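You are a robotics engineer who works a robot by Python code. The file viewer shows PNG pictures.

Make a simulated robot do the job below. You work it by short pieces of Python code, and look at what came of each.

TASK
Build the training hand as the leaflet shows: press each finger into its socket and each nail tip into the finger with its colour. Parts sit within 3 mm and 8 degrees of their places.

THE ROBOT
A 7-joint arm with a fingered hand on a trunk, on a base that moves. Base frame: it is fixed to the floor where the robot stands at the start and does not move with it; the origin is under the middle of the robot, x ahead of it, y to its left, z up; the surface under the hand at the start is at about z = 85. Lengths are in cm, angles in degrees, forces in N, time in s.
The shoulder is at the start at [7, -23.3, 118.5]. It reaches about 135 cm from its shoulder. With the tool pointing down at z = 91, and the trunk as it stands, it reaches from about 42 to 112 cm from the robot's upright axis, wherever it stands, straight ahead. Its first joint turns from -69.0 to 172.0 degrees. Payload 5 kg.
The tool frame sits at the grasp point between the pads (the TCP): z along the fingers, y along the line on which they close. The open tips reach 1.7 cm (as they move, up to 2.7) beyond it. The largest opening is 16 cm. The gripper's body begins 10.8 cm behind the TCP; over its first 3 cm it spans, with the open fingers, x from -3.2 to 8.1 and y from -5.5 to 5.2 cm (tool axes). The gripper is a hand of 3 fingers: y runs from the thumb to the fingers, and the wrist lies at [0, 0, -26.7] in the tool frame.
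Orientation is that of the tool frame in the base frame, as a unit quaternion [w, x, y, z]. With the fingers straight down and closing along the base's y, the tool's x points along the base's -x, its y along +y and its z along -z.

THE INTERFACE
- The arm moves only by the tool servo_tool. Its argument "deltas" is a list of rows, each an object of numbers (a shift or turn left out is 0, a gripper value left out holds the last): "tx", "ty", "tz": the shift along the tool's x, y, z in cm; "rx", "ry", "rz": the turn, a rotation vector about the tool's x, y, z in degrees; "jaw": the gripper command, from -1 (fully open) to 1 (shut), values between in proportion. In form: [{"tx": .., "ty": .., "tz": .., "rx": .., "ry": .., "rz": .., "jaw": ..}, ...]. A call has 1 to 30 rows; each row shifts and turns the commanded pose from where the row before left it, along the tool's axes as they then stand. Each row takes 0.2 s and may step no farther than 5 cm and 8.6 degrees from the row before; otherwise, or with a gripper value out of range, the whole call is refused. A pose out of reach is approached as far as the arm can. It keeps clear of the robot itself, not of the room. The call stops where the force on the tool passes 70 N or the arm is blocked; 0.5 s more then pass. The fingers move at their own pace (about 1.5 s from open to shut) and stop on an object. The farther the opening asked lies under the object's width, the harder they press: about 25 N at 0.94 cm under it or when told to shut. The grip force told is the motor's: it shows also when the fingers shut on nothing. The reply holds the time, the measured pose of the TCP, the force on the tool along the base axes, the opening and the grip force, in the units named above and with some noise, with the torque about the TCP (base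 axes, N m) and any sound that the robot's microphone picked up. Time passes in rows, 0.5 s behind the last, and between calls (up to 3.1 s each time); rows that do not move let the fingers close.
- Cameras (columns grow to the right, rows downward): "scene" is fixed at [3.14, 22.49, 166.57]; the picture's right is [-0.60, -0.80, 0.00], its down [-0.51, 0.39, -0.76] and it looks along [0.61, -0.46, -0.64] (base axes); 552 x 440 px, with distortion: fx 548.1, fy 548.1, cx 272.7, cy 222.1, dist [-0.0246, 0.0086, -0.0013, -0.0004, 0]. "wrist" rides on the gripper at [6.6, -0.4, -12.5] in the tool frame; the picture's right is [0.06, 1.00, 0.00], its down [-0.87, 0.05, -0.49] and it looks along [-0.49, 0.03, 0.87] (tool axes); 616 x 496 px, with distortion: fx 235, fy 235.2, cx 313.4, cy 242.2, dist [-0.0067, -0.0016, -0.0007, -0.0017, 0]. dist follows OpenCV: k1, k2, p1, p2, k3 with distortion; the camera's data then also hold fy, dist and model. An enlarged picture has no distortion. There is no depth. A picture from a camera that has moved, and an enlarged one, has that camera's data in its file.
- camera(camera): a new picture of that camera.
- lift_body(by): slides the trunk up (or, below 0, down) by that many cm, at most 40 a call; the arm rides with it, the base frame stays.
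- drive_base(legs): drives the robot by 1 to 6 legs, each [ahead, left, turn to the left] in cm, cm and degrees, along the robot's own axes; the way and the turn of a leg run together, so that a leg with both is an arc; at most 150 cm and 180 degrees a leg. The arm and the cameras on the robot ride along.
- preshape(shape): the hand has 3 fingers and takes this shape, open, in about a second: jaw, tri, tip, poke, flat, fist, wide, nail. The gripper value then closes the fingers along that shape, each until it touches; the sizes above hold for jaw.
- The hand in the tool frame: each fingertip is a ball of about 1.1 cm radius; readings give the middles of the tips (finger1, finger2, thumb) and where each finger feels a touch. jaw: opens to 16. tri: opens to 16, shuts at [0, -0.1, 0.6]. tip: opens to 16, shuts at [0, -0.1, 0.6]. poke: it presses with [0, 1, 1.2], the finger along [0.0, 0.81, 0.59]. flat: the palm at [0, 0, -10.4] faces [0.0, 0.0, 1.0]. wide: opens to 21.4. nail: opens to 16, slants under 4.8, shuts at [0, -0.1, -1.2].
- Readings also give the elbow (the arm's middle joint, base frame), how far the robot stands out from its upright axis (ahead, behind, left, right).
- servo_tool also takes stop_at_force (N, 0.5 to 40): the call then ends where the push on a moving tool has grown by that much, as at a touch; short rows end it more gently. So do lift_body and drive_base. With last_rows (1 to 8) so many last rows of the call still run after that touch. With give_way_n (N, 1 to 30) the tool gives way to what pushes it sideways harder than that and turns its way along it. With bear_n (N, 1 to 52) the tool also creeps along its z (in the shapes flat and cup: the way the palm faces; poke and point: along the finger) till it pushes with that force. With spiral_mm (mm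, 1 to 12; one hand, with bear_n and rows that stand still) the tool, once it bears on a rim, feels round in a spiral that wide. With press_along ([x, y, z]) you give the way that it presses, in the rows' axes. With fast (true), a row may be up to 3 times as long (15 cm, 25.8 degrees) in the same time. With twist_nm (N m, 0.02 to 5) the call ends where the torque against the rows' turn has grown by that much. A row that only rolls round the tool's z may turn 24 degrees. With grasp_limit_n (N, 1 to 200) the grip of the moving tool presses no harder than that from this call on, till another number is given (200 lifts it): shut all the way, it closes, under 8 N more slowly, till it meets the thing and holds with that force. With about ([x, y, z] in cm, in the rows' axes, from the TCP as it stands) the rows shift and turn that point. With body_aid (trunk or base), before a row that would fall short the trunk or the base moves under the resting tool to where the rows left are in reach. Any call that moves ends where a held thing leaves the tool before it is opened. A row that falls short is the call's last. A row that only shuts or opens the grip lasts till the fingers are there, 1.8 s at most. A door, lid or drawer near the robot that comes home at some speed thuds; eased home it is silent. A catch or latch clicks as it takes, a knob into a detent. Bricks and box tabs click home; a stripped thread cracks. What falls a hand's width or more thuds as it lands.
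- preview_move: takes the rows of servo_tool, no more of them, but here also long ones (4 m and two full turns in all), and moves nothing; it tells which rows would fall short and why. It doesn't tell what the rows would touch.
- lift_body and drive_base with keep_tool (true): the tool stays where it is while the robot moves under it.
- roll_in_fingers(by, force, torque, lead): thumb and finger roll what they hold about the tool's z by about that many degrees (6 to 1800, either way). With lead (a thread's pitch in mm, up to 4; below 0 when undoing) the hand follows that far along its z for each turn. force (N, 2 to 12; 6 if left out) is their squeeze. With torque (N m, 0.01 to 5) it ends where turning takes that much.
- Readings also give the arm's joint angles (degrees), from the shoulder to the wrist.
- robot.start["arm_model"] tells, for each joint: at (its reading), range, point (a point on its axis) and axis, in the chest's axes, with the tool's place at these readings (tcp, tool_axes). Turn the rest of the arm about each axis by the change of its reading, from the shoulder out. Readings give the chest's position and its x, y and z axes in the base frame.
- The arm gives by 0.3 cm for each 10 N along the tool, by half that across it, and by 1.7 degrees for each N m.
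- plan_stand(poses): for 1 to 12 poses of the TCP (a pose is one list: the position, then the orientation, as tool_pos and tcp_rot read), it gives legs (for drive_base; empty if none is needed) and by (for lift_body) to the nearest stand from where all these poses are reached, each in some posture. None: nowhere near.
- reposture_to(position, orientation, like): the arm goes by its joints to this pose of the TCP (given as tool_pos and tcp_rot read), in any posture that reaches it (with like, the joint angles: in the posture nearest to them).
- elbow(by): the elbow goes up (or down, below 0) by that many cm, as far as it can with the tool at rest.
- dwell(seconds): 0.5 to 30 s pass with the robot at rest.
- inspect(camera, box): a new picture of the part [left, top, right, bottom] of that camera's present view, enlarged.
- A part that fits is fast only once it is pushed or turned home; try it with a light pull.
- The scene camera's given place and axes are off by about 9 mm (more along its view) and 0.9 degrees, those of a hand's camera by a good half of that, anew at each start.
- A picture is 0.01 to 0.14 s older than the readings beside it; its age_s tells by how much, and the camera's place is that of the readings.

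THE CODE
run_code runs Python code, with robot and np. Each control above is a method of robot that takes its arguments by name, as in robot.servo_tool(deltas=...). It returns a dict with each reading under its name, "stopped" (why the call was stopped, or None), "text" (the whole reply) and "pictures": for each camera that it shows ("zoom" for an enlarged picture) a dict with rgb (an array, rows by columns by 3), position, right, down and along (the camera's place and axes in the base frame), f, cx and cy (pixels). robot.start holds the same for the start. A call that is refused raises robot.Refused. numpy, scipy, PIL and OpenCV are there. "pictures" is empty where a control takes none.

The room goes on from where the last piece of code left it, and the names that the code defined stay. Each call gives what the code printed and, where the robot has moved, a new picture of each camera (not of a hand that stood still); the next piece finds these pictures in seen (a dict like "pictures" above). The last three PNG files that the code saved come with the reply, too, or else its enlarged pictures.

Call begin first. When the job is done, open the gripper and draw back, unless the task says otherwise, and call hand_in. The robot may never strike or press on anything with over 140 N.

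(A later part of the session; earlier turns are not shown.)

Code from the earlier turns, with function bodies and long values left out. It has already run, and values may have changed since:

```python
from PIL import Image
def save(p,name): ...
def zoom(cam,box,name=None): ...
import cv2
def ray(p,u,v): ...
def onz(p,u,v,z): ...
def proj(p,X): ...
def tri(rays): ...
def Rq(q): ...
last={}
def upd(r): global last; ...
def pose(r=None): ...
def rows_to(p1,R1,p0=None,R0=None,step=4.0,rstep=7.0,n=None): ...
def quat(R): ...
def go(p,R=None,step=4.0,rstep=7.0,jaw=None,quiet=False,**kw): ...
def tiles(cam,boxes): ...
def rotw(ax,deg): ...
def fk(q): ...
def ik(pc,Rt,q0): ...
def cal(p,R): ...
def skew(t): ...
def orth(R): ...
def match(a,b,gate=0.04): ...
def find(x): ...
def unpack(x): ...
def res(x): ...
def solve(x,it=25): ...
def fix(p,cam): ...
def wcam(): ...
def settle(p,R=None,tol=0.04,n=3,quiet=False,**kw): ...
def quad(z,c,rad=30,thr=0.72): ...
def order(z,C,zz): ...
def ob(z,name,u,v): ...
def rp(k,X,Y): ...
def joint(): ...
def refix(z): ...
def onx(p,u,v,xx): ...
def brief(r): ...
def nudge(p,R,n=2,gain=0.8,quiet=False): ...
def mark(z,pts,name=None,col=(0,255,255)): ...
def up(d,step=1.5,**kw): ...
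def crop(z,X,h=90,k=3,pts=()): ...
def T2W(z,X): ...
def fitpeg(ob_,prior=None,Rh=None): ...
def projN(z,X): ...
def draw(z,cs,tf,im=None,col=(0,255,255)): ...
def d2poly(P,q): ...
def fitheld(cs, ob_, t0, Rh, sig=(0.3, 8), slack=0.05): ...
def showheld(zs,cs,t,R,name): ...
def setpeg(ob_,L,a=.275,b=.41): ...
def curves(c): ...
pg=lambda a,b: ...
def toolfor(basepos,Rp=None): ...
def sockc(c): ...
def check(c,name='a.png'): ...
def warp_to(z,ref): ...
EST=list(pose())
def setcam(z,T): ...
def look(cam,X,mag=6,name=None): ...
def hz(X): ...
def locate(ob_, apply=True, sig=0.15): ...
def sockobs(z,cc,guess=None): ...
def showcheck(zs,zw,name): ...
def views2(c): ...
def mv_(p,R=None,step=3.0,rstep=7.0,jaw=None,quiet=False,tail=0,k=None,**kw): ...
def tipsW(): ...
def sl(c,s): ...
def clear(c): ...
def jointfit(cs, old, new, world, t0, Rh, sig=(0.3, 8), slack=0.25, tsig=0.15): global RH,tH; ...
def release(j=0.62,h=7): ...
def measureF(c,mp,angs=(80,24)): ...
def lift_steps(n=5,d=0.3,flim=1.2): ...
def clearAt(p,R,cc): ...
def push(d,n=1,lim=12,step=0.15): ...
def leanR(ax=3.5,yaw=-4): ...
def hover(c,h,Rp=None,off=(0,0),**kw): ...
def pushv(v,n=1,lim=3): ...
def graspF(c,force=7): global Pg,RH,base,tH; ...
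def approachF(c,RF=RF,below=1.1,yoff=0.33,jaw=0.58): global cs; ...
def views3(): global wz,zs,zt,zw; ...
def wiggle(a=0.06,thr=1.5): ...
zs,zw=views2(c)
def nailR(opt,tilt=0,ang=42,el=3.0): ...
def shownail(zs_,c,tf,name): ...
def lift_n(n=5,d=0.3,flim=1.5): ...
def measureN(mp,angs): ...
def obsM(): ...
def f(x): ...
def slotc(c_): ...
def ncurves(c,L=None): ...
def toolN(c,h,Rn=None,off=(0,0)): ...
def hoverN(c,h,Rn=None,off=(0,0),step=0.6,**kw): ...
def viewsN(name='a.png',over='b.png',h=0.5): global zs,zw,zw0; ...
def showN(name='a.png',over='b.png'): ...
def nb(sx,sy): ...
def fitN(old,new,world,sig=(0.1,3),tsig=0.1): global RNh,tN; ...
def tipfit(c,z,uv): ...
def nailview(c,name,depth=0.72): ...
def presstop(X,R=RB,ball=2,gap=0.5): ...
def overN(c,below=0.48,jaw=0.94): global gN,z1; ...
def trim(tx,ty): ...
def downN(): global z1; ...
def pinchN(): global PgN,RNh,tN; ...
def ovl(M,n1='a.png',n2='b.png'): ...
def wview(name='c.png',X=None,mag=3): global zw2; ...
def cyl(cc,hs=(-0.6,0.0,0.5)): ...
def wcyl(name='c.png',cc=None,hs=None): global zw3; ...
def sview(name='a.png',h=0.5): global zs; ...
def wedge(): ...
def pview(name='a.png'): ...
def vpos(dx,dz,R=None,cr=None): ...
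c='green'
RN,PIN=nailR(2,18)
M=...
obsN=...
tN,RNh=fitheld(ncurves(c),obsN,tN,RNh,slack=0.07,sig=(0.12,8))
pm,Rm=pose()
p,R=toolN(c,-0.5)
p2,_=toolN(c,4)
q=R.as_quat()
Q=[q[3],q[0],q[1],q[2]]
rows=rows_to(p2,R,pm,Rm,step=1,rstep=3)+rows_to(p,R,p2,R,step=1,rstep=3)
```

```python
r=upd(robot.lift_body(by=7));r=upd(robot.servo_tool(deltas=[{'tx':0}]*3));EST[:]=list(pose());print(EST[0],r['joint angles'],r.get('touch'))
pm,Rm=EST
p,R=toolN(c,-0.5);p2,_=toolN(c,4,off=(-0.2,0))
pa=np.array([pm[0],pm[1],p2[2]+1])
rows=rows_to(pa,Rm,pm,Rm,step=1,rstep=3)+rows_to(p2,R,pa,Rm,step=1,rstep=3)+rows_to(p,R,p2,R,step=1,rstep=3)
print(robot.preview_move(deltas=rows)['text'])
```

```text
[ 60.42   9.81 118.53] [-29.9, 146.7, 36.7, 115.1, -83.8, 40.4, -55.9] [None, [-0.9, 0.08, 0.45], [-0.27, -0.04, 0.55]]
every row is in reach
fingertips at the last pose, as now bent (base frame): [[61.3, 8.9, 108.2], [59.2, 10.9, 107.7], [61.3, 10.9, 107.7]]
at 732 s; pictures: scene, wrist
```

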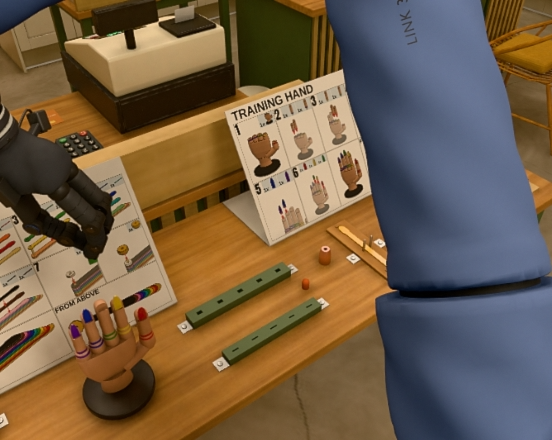

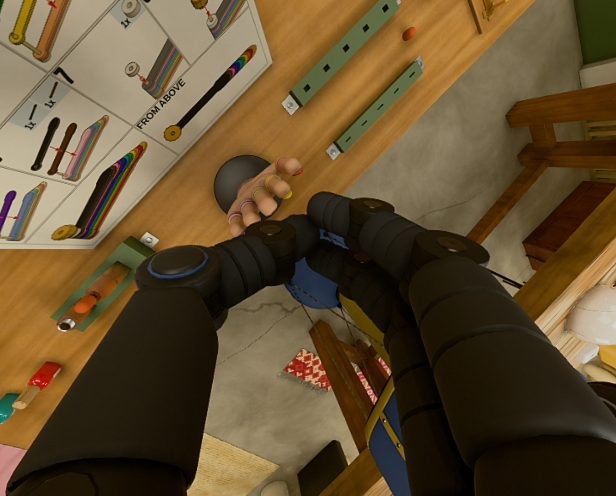

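```python
mv_(pa,step=1.5,tail=1);mv_(p2,R,step=0.7,rstep=1,tail=3,k=0.6)
print(last['joint angles'],'reach' in last['text'])
hoverN(c,3.0,off=(-0.2,0),step=0.5,stop_at_force=2,k=0.4)
hoverN(c,1.8,off=(-0.2,0),stop_at_force=2,k=0.3)
sview(h=1.0);wcyl();print(last['joint angles'],'reach' in last['text'])
```

```text
t 733.2 est [ 60.444   9.792 113.981] read-est [ 0.056 -0.042 -0.031] [-0.1  0.  -0. ] F [0.3, -0.5, -0.3] open 0.0 grip 4.5 stop None []
t 734.4 est [ 60.559  10.534 112.896] read-est [ 0.011 -0.024 -0.066] [-0.   0.4 -0.2] F [0.07, -0.02, -0.12] open 0.0 grip 4.9 stop None []
[-35.1, 146.8, 37.1, 116.1, -81.0, 37.4, -51.5] False
t 735.5 est [ 60.506  10.569 112.033] read-est [-0.056  0.001  0.057] [-0.   0.4 -0.2] F [0.31, -0.31, -0.01] open 0.0 grip 4.5 stop None []
t 736.9 est [ 60.563  10.566 110.793] read-est [ 0.047 -0.006 -0.003] [-0.1  0.   0.2] F [0.39, 0.03, -0.12] open 0.0 grip 4.6 stop None []
nail bottom - slot [-0.18  -0.005  1.798] [-0.   0.   0.1] [None, [-0.88, -0.05, 0.51], [-0.29, -0.18, 0.52]]
{(-1, 1): [214.0, 324.0], (-1, -1): [472.0, 200.0]} [[276.0, 610.0], [571.0, 464.0]]
[-36.6, 146.8, 36.8, 116.9, -79.5, 35.4, -50.1] False
at 737 s; pictures: scene, wrist, a.png, c.png
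```

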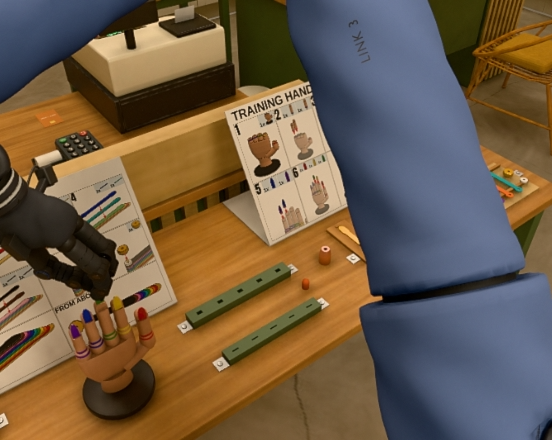

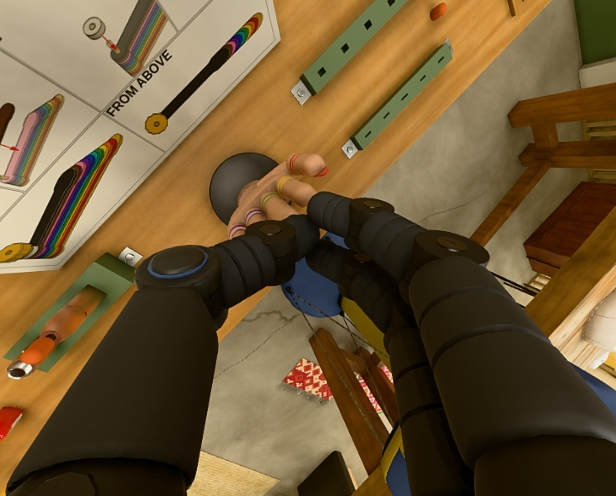

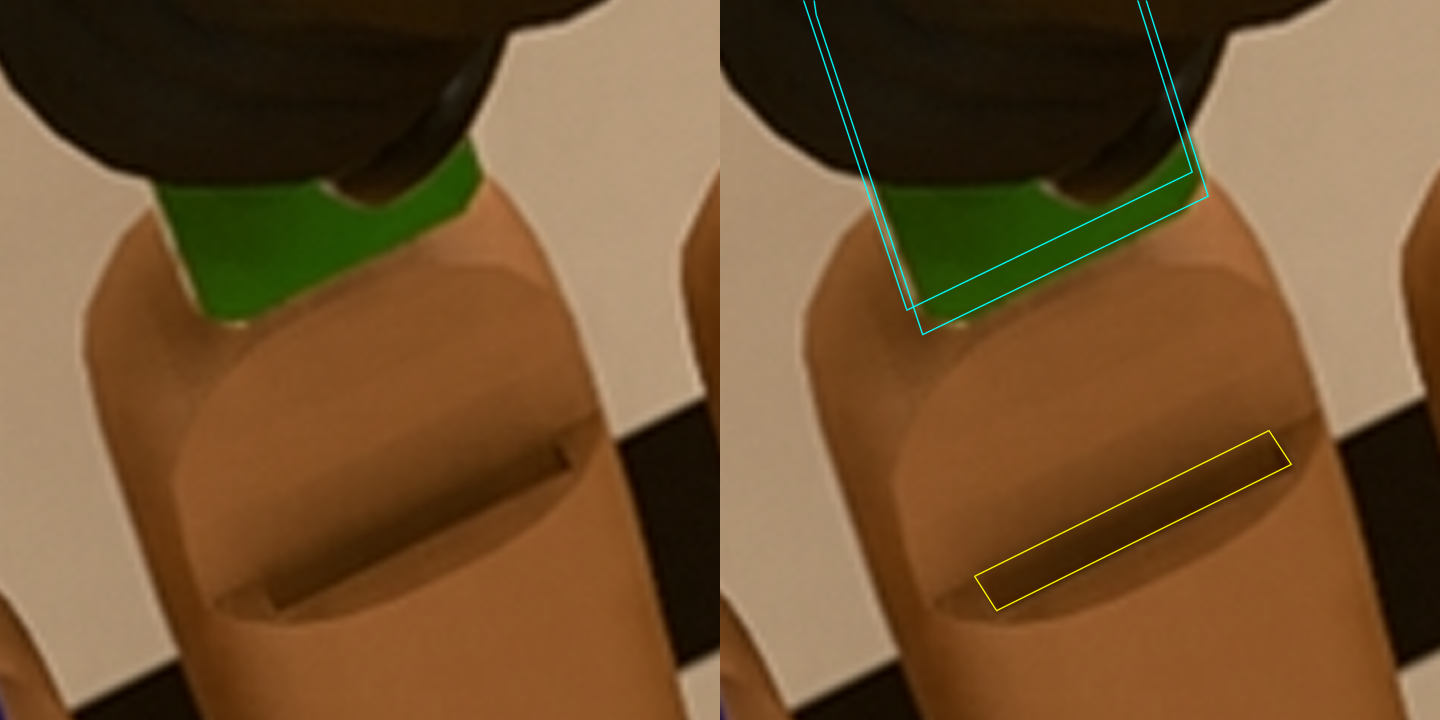

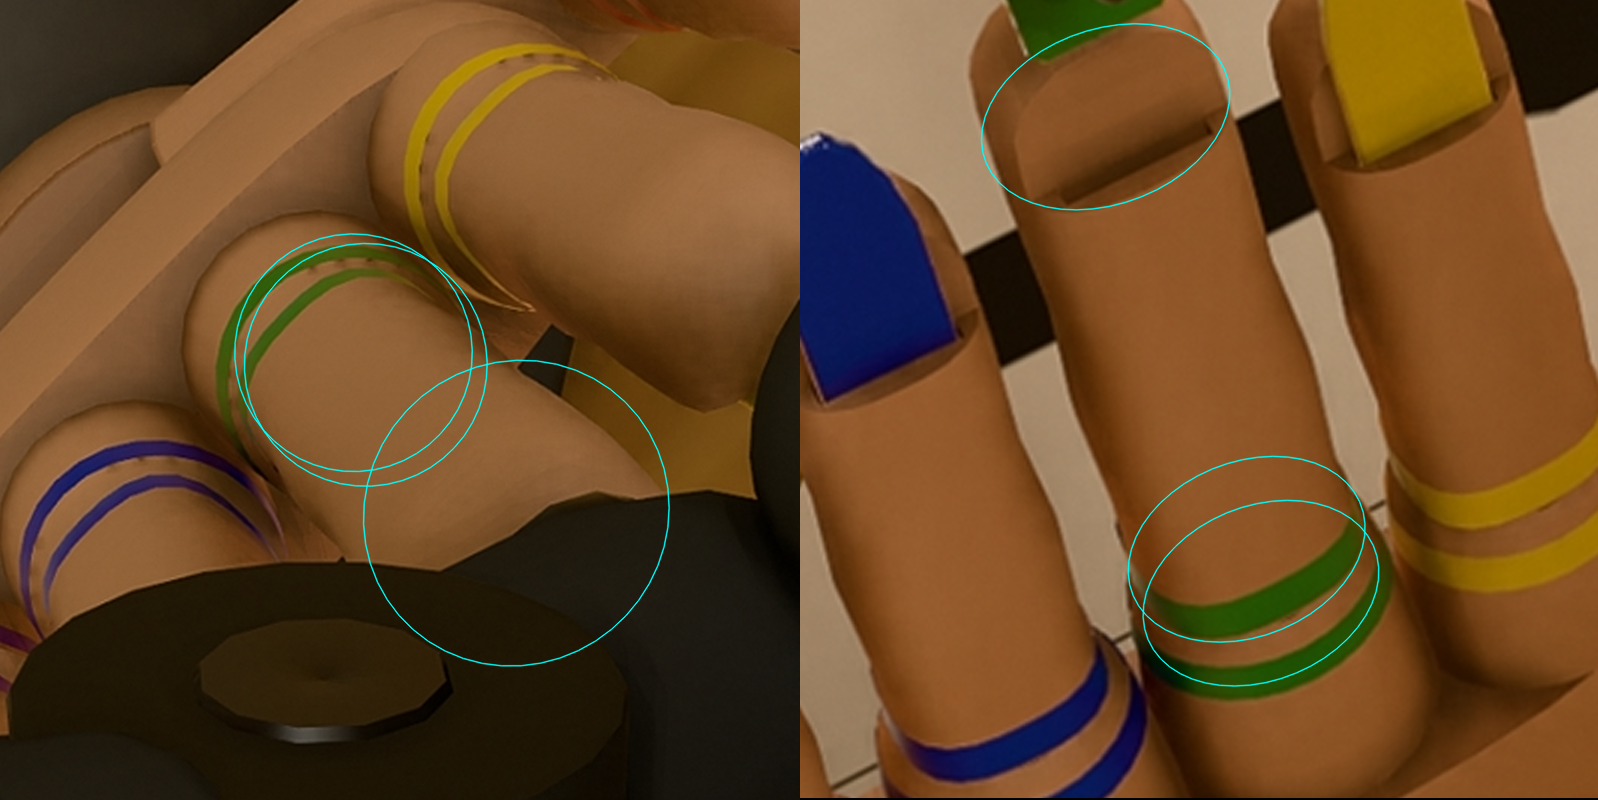

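```python
EST[0]=EST[0]+[0.03,-0.045,-0.11]
hoverN(c,1.0,off=(-0.17,0),stop_at_force=2)
hoverN(c,0.45,off=(-0.12,0),step=0.3,stop_at_force=2)
sview();wcyl();print(last['joint angles'],'reach' in last['text'])
```

```text
t 738.1 est [ 60.573  10.569 109.995] read-est [ 0.087  0.051 -0.005] [-0.1  0.   0.2] F [0.04, 0.09, -0.05] open 0.0 grip 4.8 stop None []
t 739.3 est [ 60.623  10.569 109.445] read-est [-0.153  0.041  0.135] [-0.1  0.   0.2] F [-0.11, 0.03, 0.03] open 0.0 grip 5.4 stop None []
nail bottom - slot [-0.12  -0.002  0.45 ] [-0.   0.   0.1] [None, [-0.82, 0.03, 0.55], [-0.27, -0.09, 0.47]]
{(-1, 1): [251.0, 458.0], (-1, -1): [505.0, 333.0]} [[247.0, 532.0], [541.0, 385.0]]
[-37.4, 146.6, 36.6, 117.3, -78.7, 34.5, -49.2] False
at 739 s; pictures: scene, wrist, a.png, c.png
```

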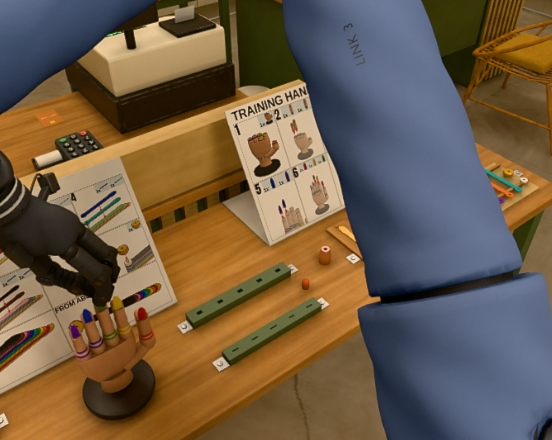

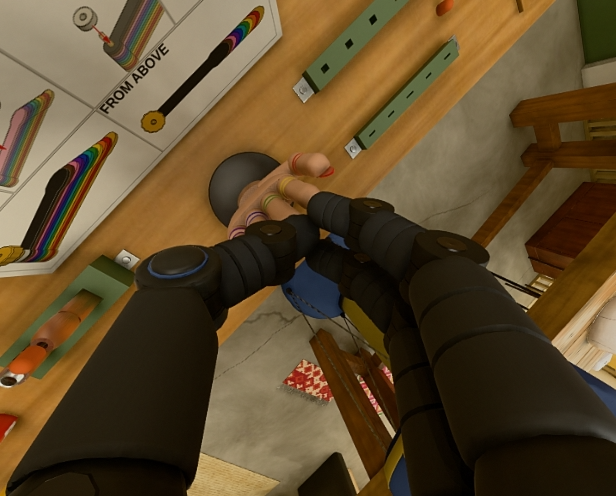

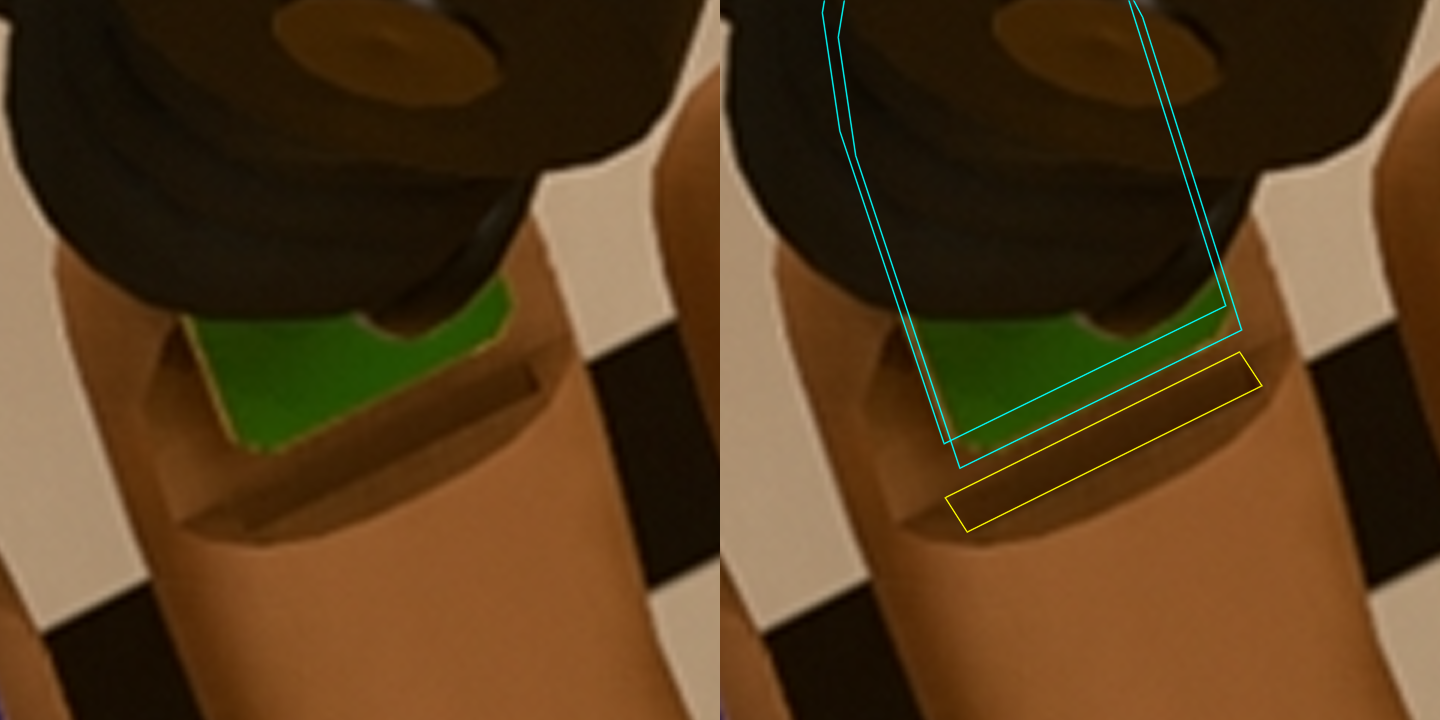

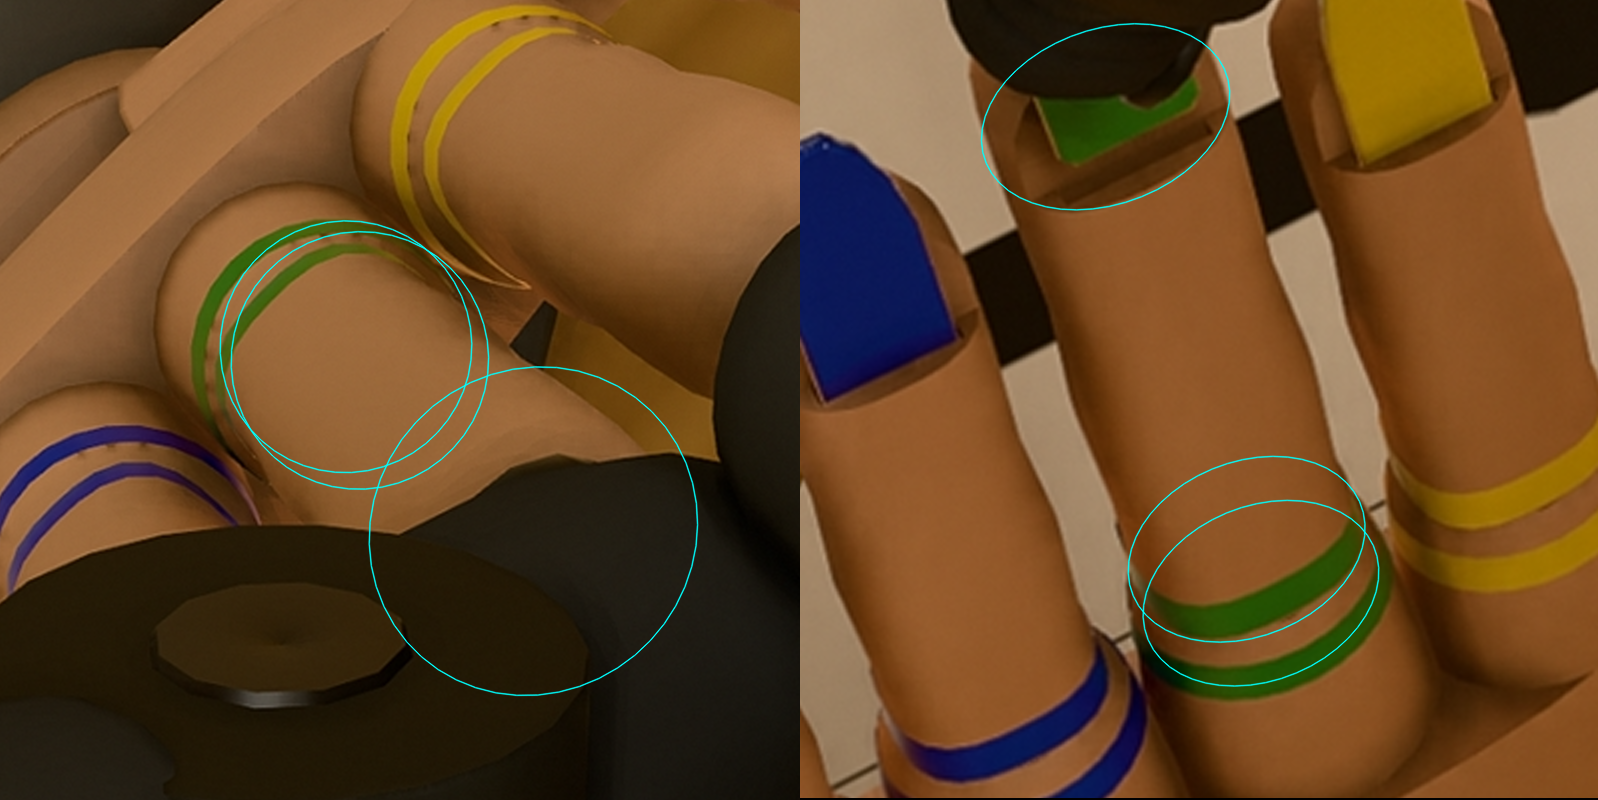

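```python
zsA=zs
EST[0]=EST[0]+[-0.05,-0.03,0.02]
hoverN(c,0.3,off=(-0.03,0),step=0.15,stop_at_force=2)
sview('c.png');zsB=zs
hoverN(c,0.17,off=(0.02,0),step=0.15,stop_at_force=2)
sview()
Image.fromarray(np.hstack([z['rgb'][200:600,100:620] for z in (zsA,zsB,zs)])).save('c.png')
def nshift(za,zb):
    # shift of the fingertip and of the nail's lower edge between two views
    out=[]
    for (y0,y1,x0,x1) in [(150,330,330,480),(380,470,215,400)]:
        a=za['rgb'].astype(np.float32);b=zb['rgb'].astype(np.float32)
        if y0>300: a=a[...,1]-a[...,0]*0.7;b=b[...,1]-b[...,0]*0.7
        else: a=a.sum(2);b=b.sum(2)
        T=a[y0:y1,x0:x1];S=b[y0-60:y1+60,x0-60:x1+60]
        m=cv2.matchTemplate(S,T,cv2.TM_CCOEFF_NORMED);j=np.unravel_index(m.argmax(),m.shape);out.append((j[1]-60,j[0]-60,round(float(m.max()),2)))
    return out
print(nshift(zsA,zsB),nshift(zsA,zs))
```

```text
t 740.5 est [ 60.713  10.569 109.295] read-est [-0.043  0.031  0.135] [-0.2  0.2 -0.2] F [-0.1, -0.09, -0.35] open 0.0 grip 5.5 stop None []
nail bottom - slot [-0.034 -0.003  0.3  ] [-0.1  0.1 -0.1] [None, [-0.85, 0.03, 0.55], [-0.24, -0.06, 0.47]]
{(-1, 1): [251.0, 469.0], (-1, -1): [504.0, 345.0]} [[247.0, 532.0], [541.0, 385.0]]
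t 741.5 est [ 60.763  10.569 109.165] read-est [-0.033  0.201  0.145] [ 0.3 -0.1 -0.3] F [0.03, 0.28, 0.06] open 0.0 grip 4.9 stop None []
nail bottom - slot [0.022 0.005 0.17 ] [ 0.1 -0.  -0.1] [None, [-0.9, -0.05, 0.53], [-0.31, -0.06, 0.54]]
{(-1, 1): [250.0, 482.0], (-1, -1): [503.0, 359.0]} [[247.0, 532.0], [541.0, 385.0]]
[(np.int64(-11), np.int64(13), 0.98), (np.int64(-7), np.int64(12), 1.0)] [(np.int64(-26), np.int64(38), 0.97), (np.int64(-25), np.int64(34), 1.0)]
at 742 s; pictures: scene, wrist, a.png, c.png
```

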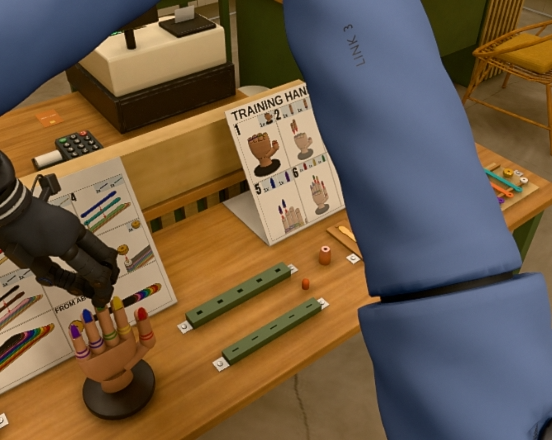

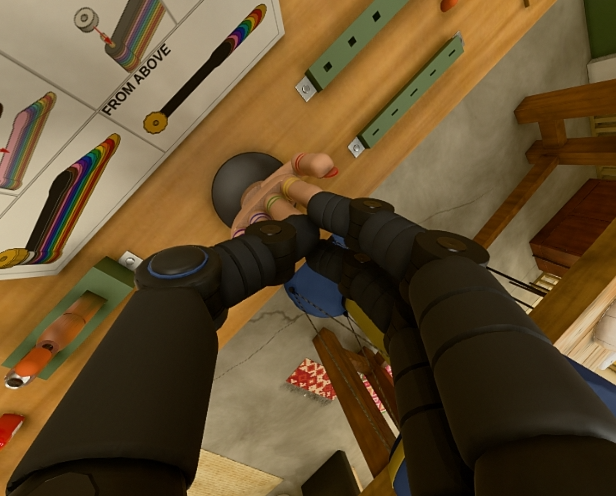

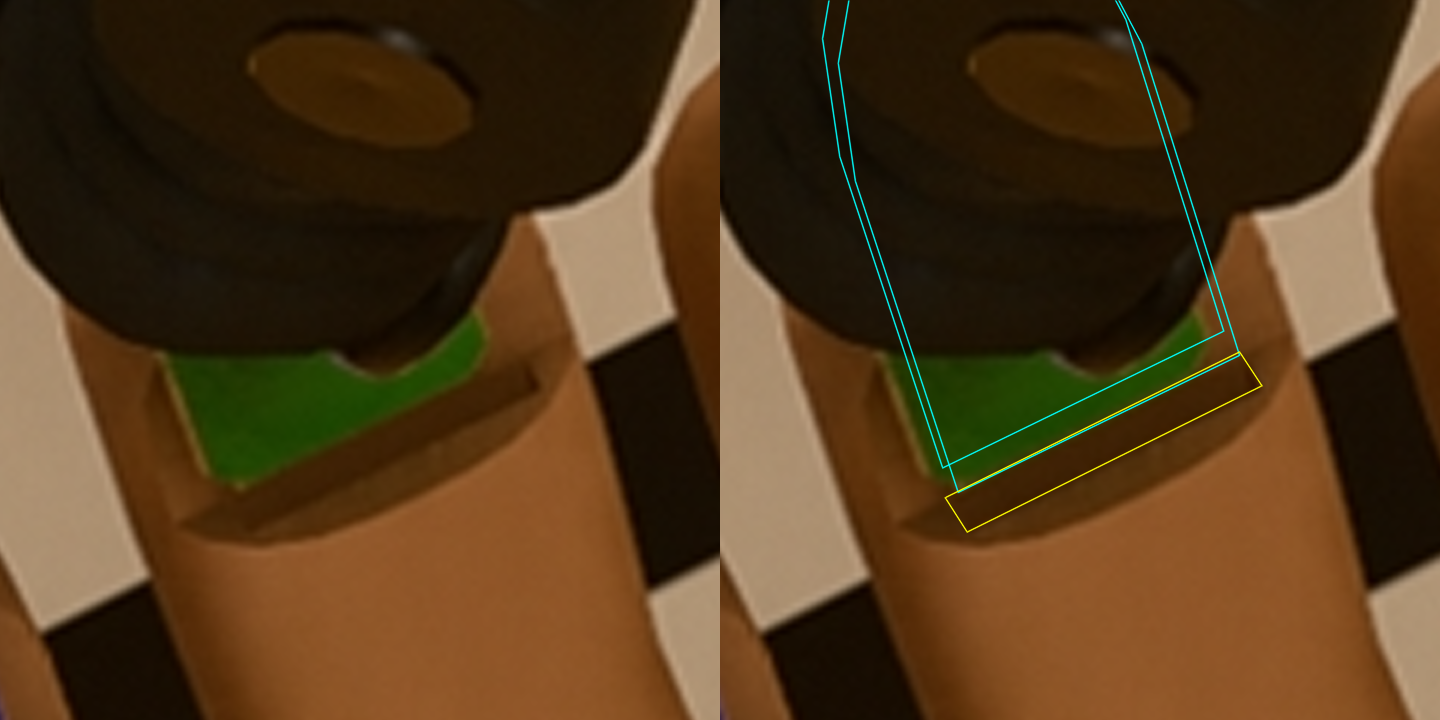

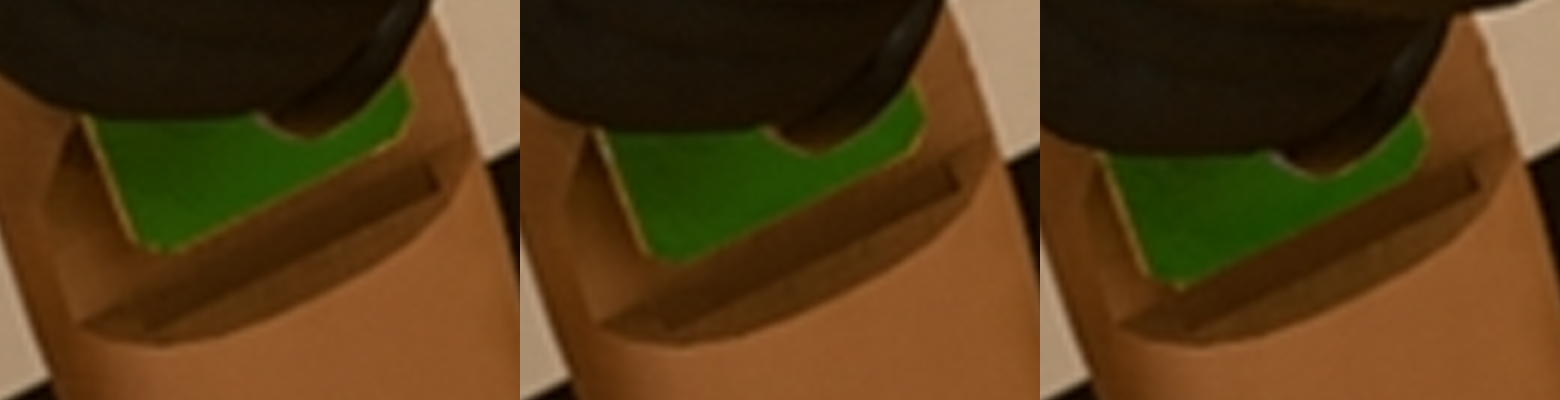

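```python
zsC=zs
mv_(EST[0]+[0.04,-0.08,0],tail=3);EST[0]=EST[0]+[-0.04,0.08,0]
sview();print(nshift(zsA,zs))
```

```text
t 742.4 est [ 60.803  10.489 109.165] read-est [0.017 0.051 0.115] [ 0.2 -0.1 -0.2] F [0.26, -0.21, 0.13] open 0.0 grip 4.6 stop None []
nail bottom - slot [0.024 0.009 0.17 ] [ 0.1 -0.1 -0.1] [None, [-0.84, 0.01, 0.48], [-0.31, -0.08, 0.55]]
{(-1, 1): [249.0, 482.0], (-1, -1): [502.0, 359.0]} [[247.0, 532.0], [541.0, 385.0]]
[(np.int64(-10), np.int64(16), 0.96), (np.int64(-9), np.int64(15), 1.0)]
at 742 s; pictures: scene, wrist, a.png
```

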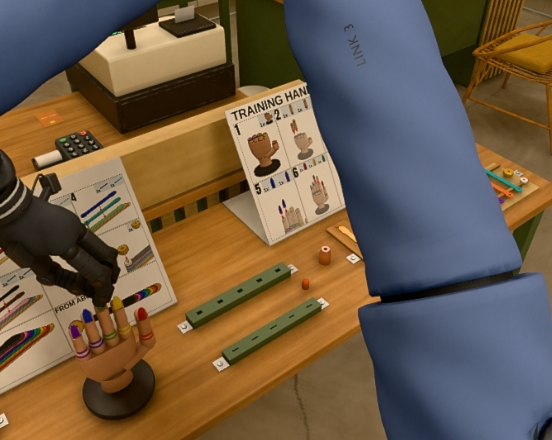

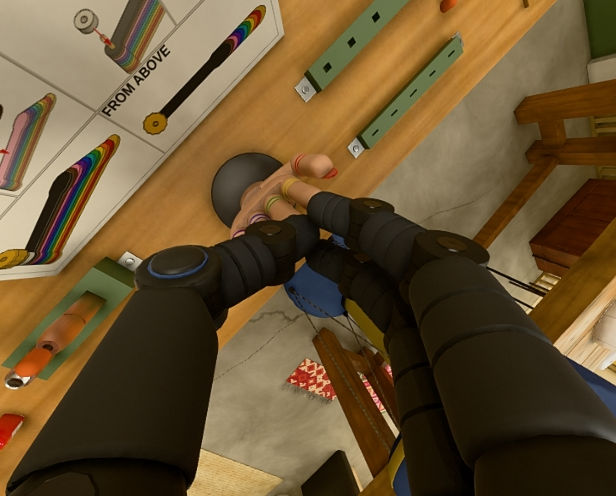

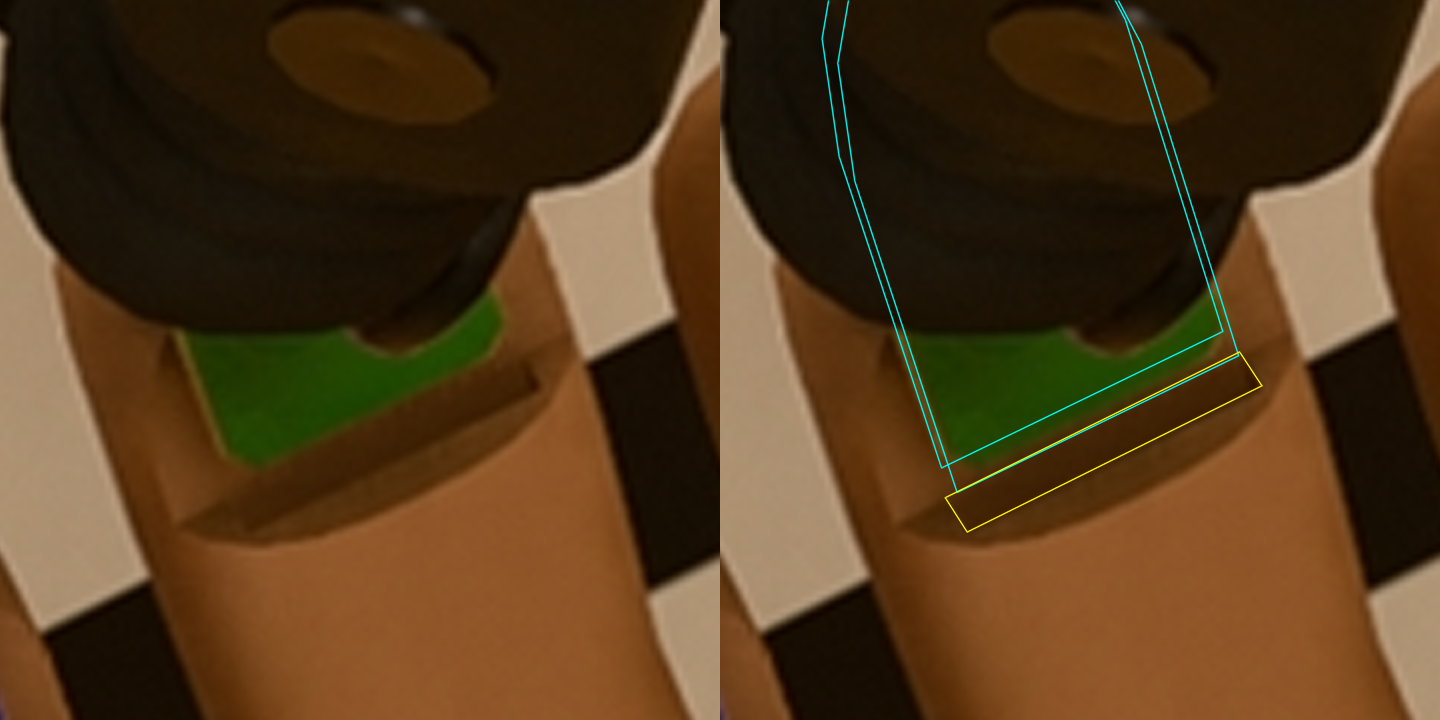

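```python
mv_(EST[0]+[0.06,0.0,-0.1],tail=3)
sview();print(nshift(zsA,zs))
```

```text
t 743.3 est [ 60.823  10.569 109.065] read-est [ 0.007 -0.059 -0.065] [ 0.1 -0.1 -0.1] F [0.1, 0.33, 0.31] open 0.0 grip 5.3 stop None []
nail bottom - slot [0.085 0.012 0.07 ] [ 0.2 -0.1 -0.2] [None, [-0.96, -0.01, 0.43], [-0.27, 0.0, 0.46]]
{(-1, 1): [247.0, 489.0], (-1, -1): [500.0, 366.0]} [[247.0, 532.0], [541.0, 385.0]]
[(np.int64(-9), np.int64(30), 0.97), (np.int64(-2), np.int64(41), 1.0)]
at 743 s; pictures: scene, wrist, a.png
```

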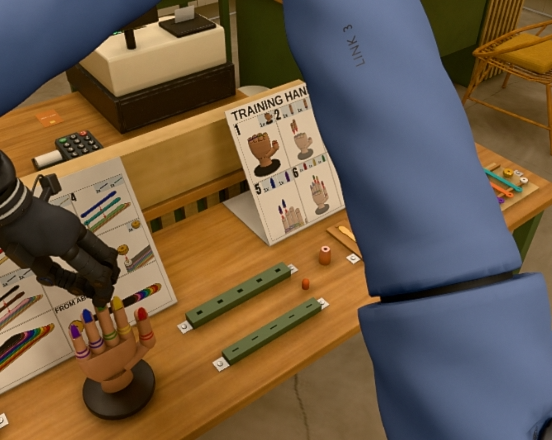

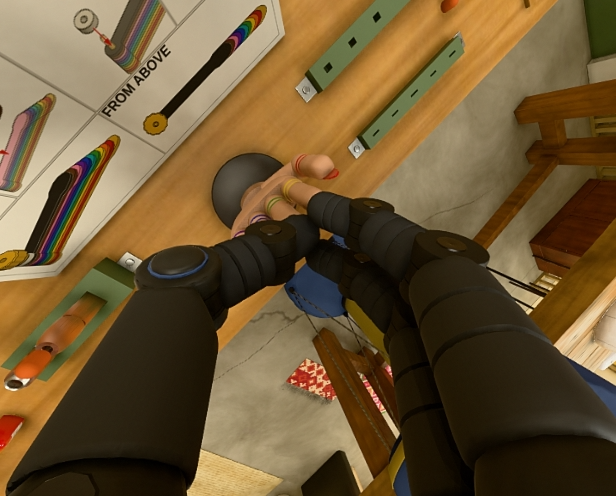

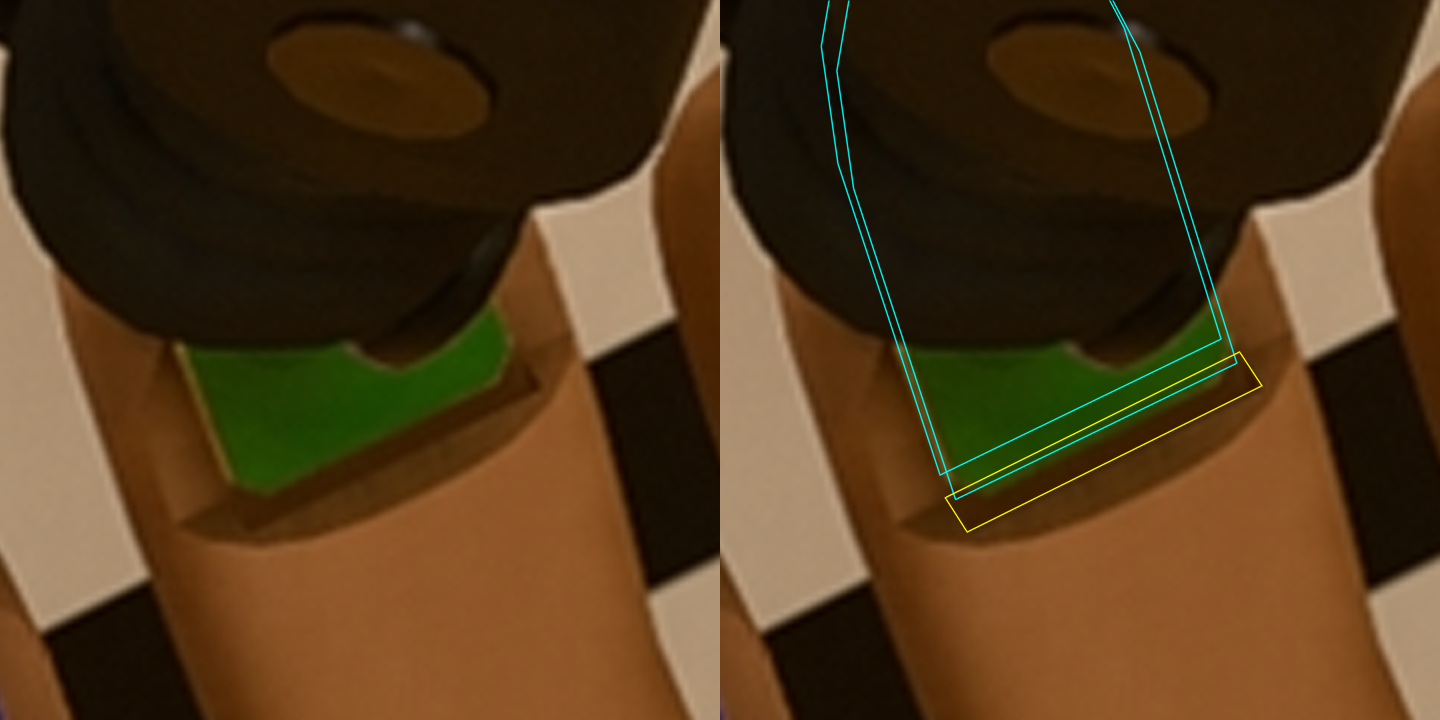

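```python
mv_(EST[0]+[-0.04,0.0,-0.1],tail=2)
pushv(np.array([0,0,-0.1]),1,lim=1.0)
sview();print(nshift(zsA,zs))
```

```text
t 744.0 est [ 60.783  10.569 108.965] read-est [-0.003 -0.069 -0.015] [ 0.1 -0.  -0.1] F [0.01, -0.57, 0.46] open 0.0 grip 4.9 stop None []
est [ 60.78  10.57 108.86] F [ 0.24  0.14 -0.01] open 0.0 [None, [-0.85, 0.0, 0.51], [-0.21, -0.12, 0.54]] None []
nail bottom - slot [ 0.047  0.015 -0.13 ] [ 0.2 -0.1 -0.2] [None, [-0.85, 0.0, 0.51], [-0.21, -0.12, 0.54]]
{(-1, 1): [261.0, 527.0], (-1, -1): [514.0, 405.0]} [[247.0, 532.0], [541.0, 385.0]]
[(np.int64(15), np.int64(60), 0.94), (np.int64(15), np.int64(59), 0.99)]
at 745 s; pictures: scene, wrist, a.png
```

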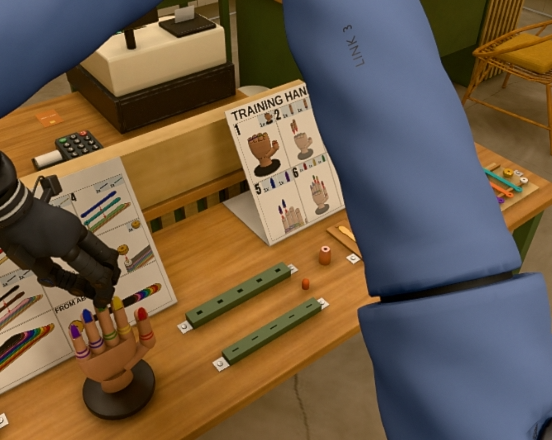

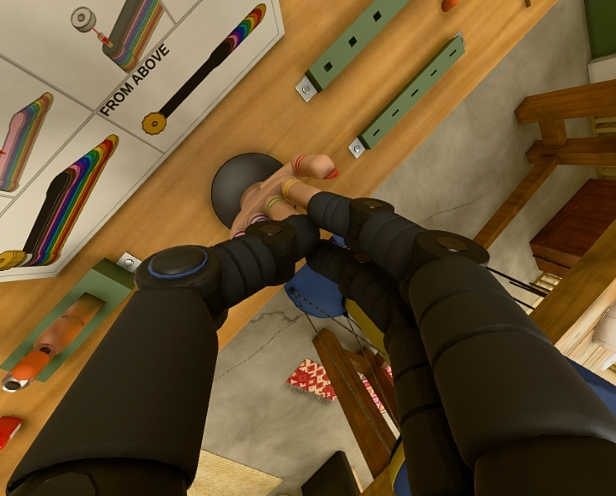

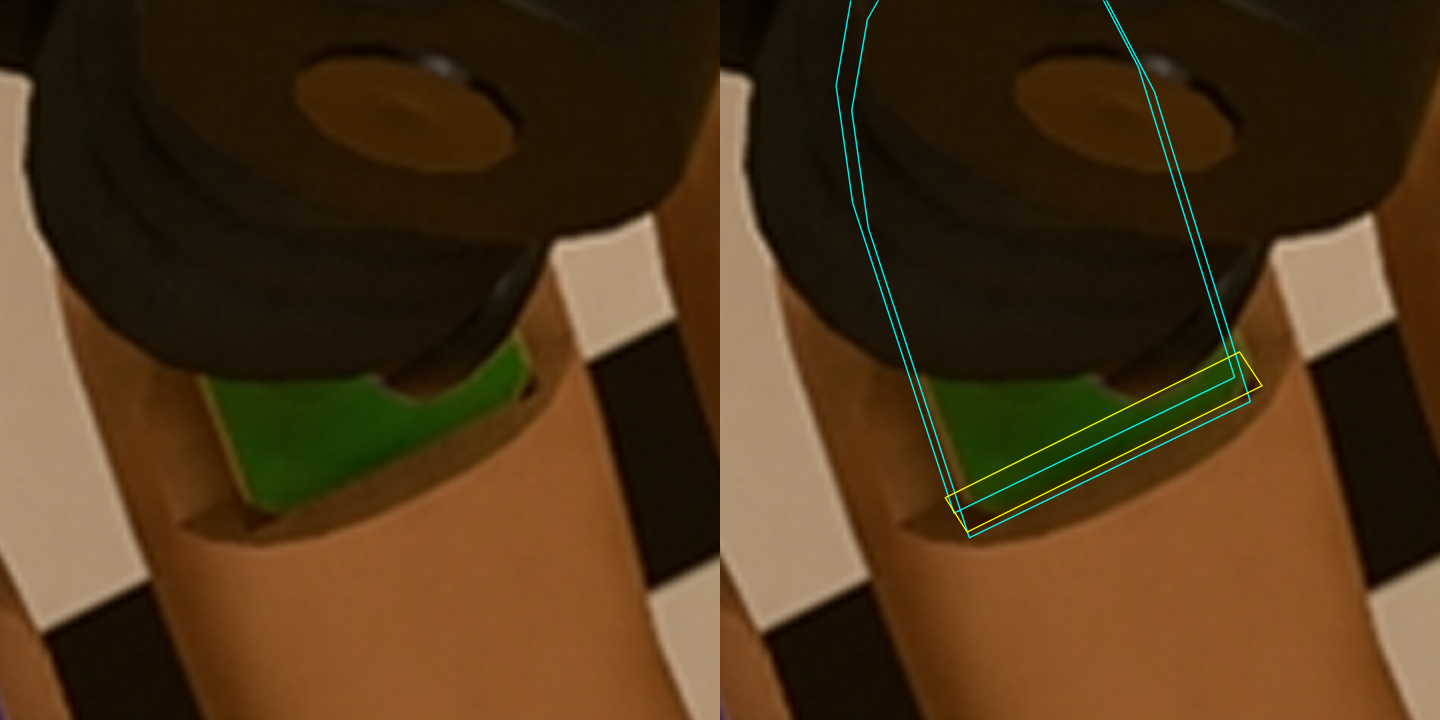

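```python
zsD=zs
mv_(EST[0]+[0.0,0.025,-0.06],tail=2)
pushv(np.array([0,0,-0.08]),1,lim=1.0)
sview();print(nshift(zsD,zs))
```

```text
t 745.5 est [ 60.783  10.594 108.805] read-est [-0.063 -0.044  0.085] [ 0. -0. -0.] F [-0.35, -0.2, 0.35] open 0.0 grip 5.3 stop None []
est [ 60.78  10.59 108.72] F [-0.16 -0.31  0.5 ] open 0.0 [None, [-0.87, 0.0, 0.48], [-0.24, -0.25, 0.76]] None []
nail bottom - slot [ 0.047  0.042 -0.27 ] [ 0.2 -0.1 -0.2] [None, [-0.87, 0.0, 0.48], [-0.24, -0.25, 0.76]]
{(-1, 1): [262.0, 553.0], (-1, -1): [515.0, 430.0]} [[247.0, 532.0], [541.0, 385.0]]
[(np.int64(-3), np.int64(23), 0.98), (np.int64(-10), np.int64(15), 0.9)]
at 746 s; pictures: scene, wrist, a.png
```

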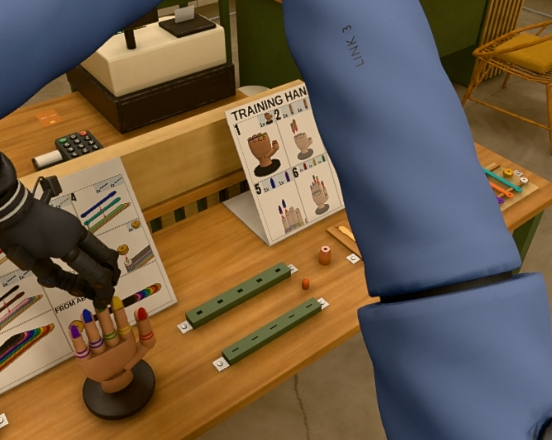

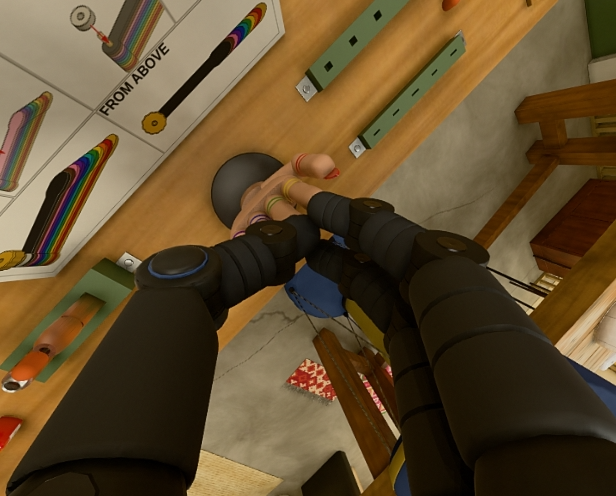

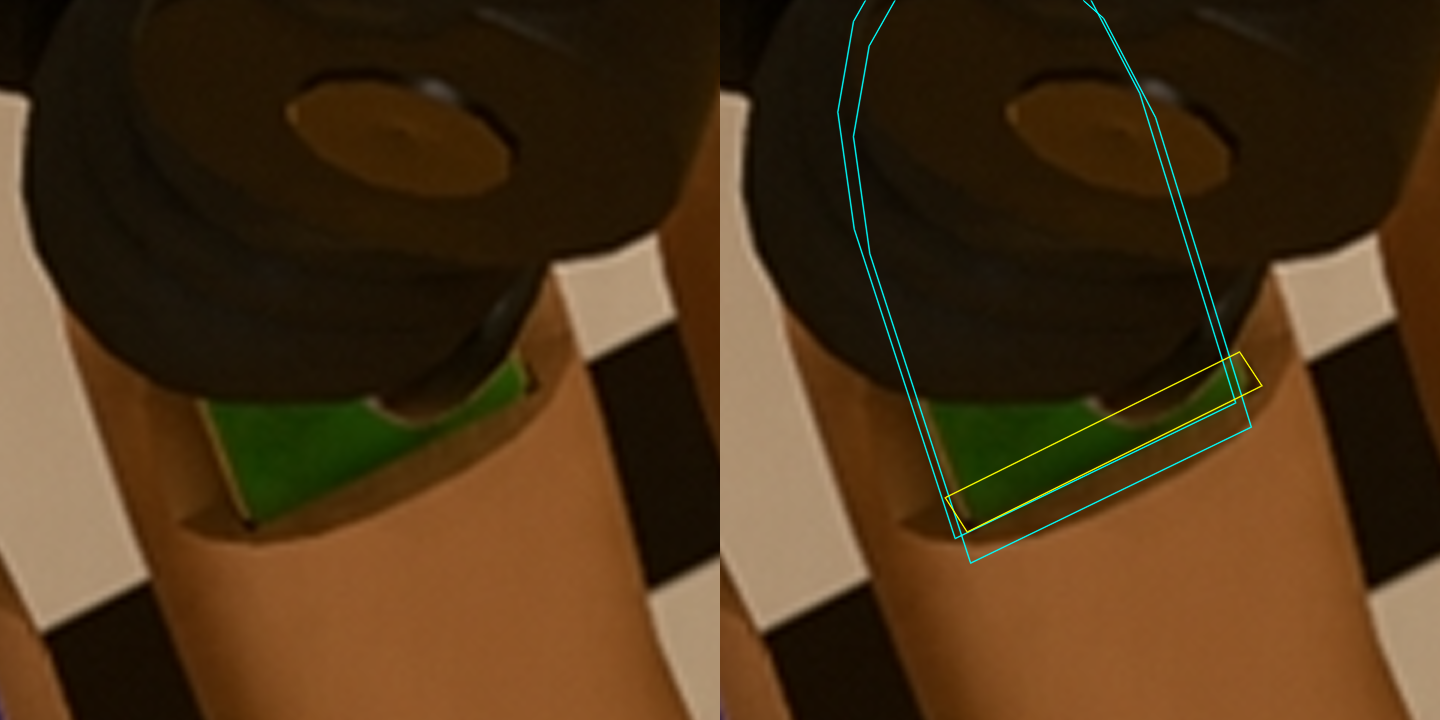

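```python
pushv(np.array([0,0,-0.04]),1,lim=1.0)
r=upd(robot.servo_tool(deltas=[{'jaw':0.935},{'tx':0},{'tx':0}]));print(r['opening'],r.get('touch'),r['mean force'])
z0=nailview(c,'b.png',depth=0.65)
```

```text
est [ 60.78  10.59 108.68] F [-0.7   0.32  1.1 ] open 0.0 [None, [-0.9, 0.05, 0.5], [-0.24, -0.26, 0.8]] None []
0.53 None [-0.66, -0.08, 1.05]
at 749 s; pictures: scene, wrist, b.png
```

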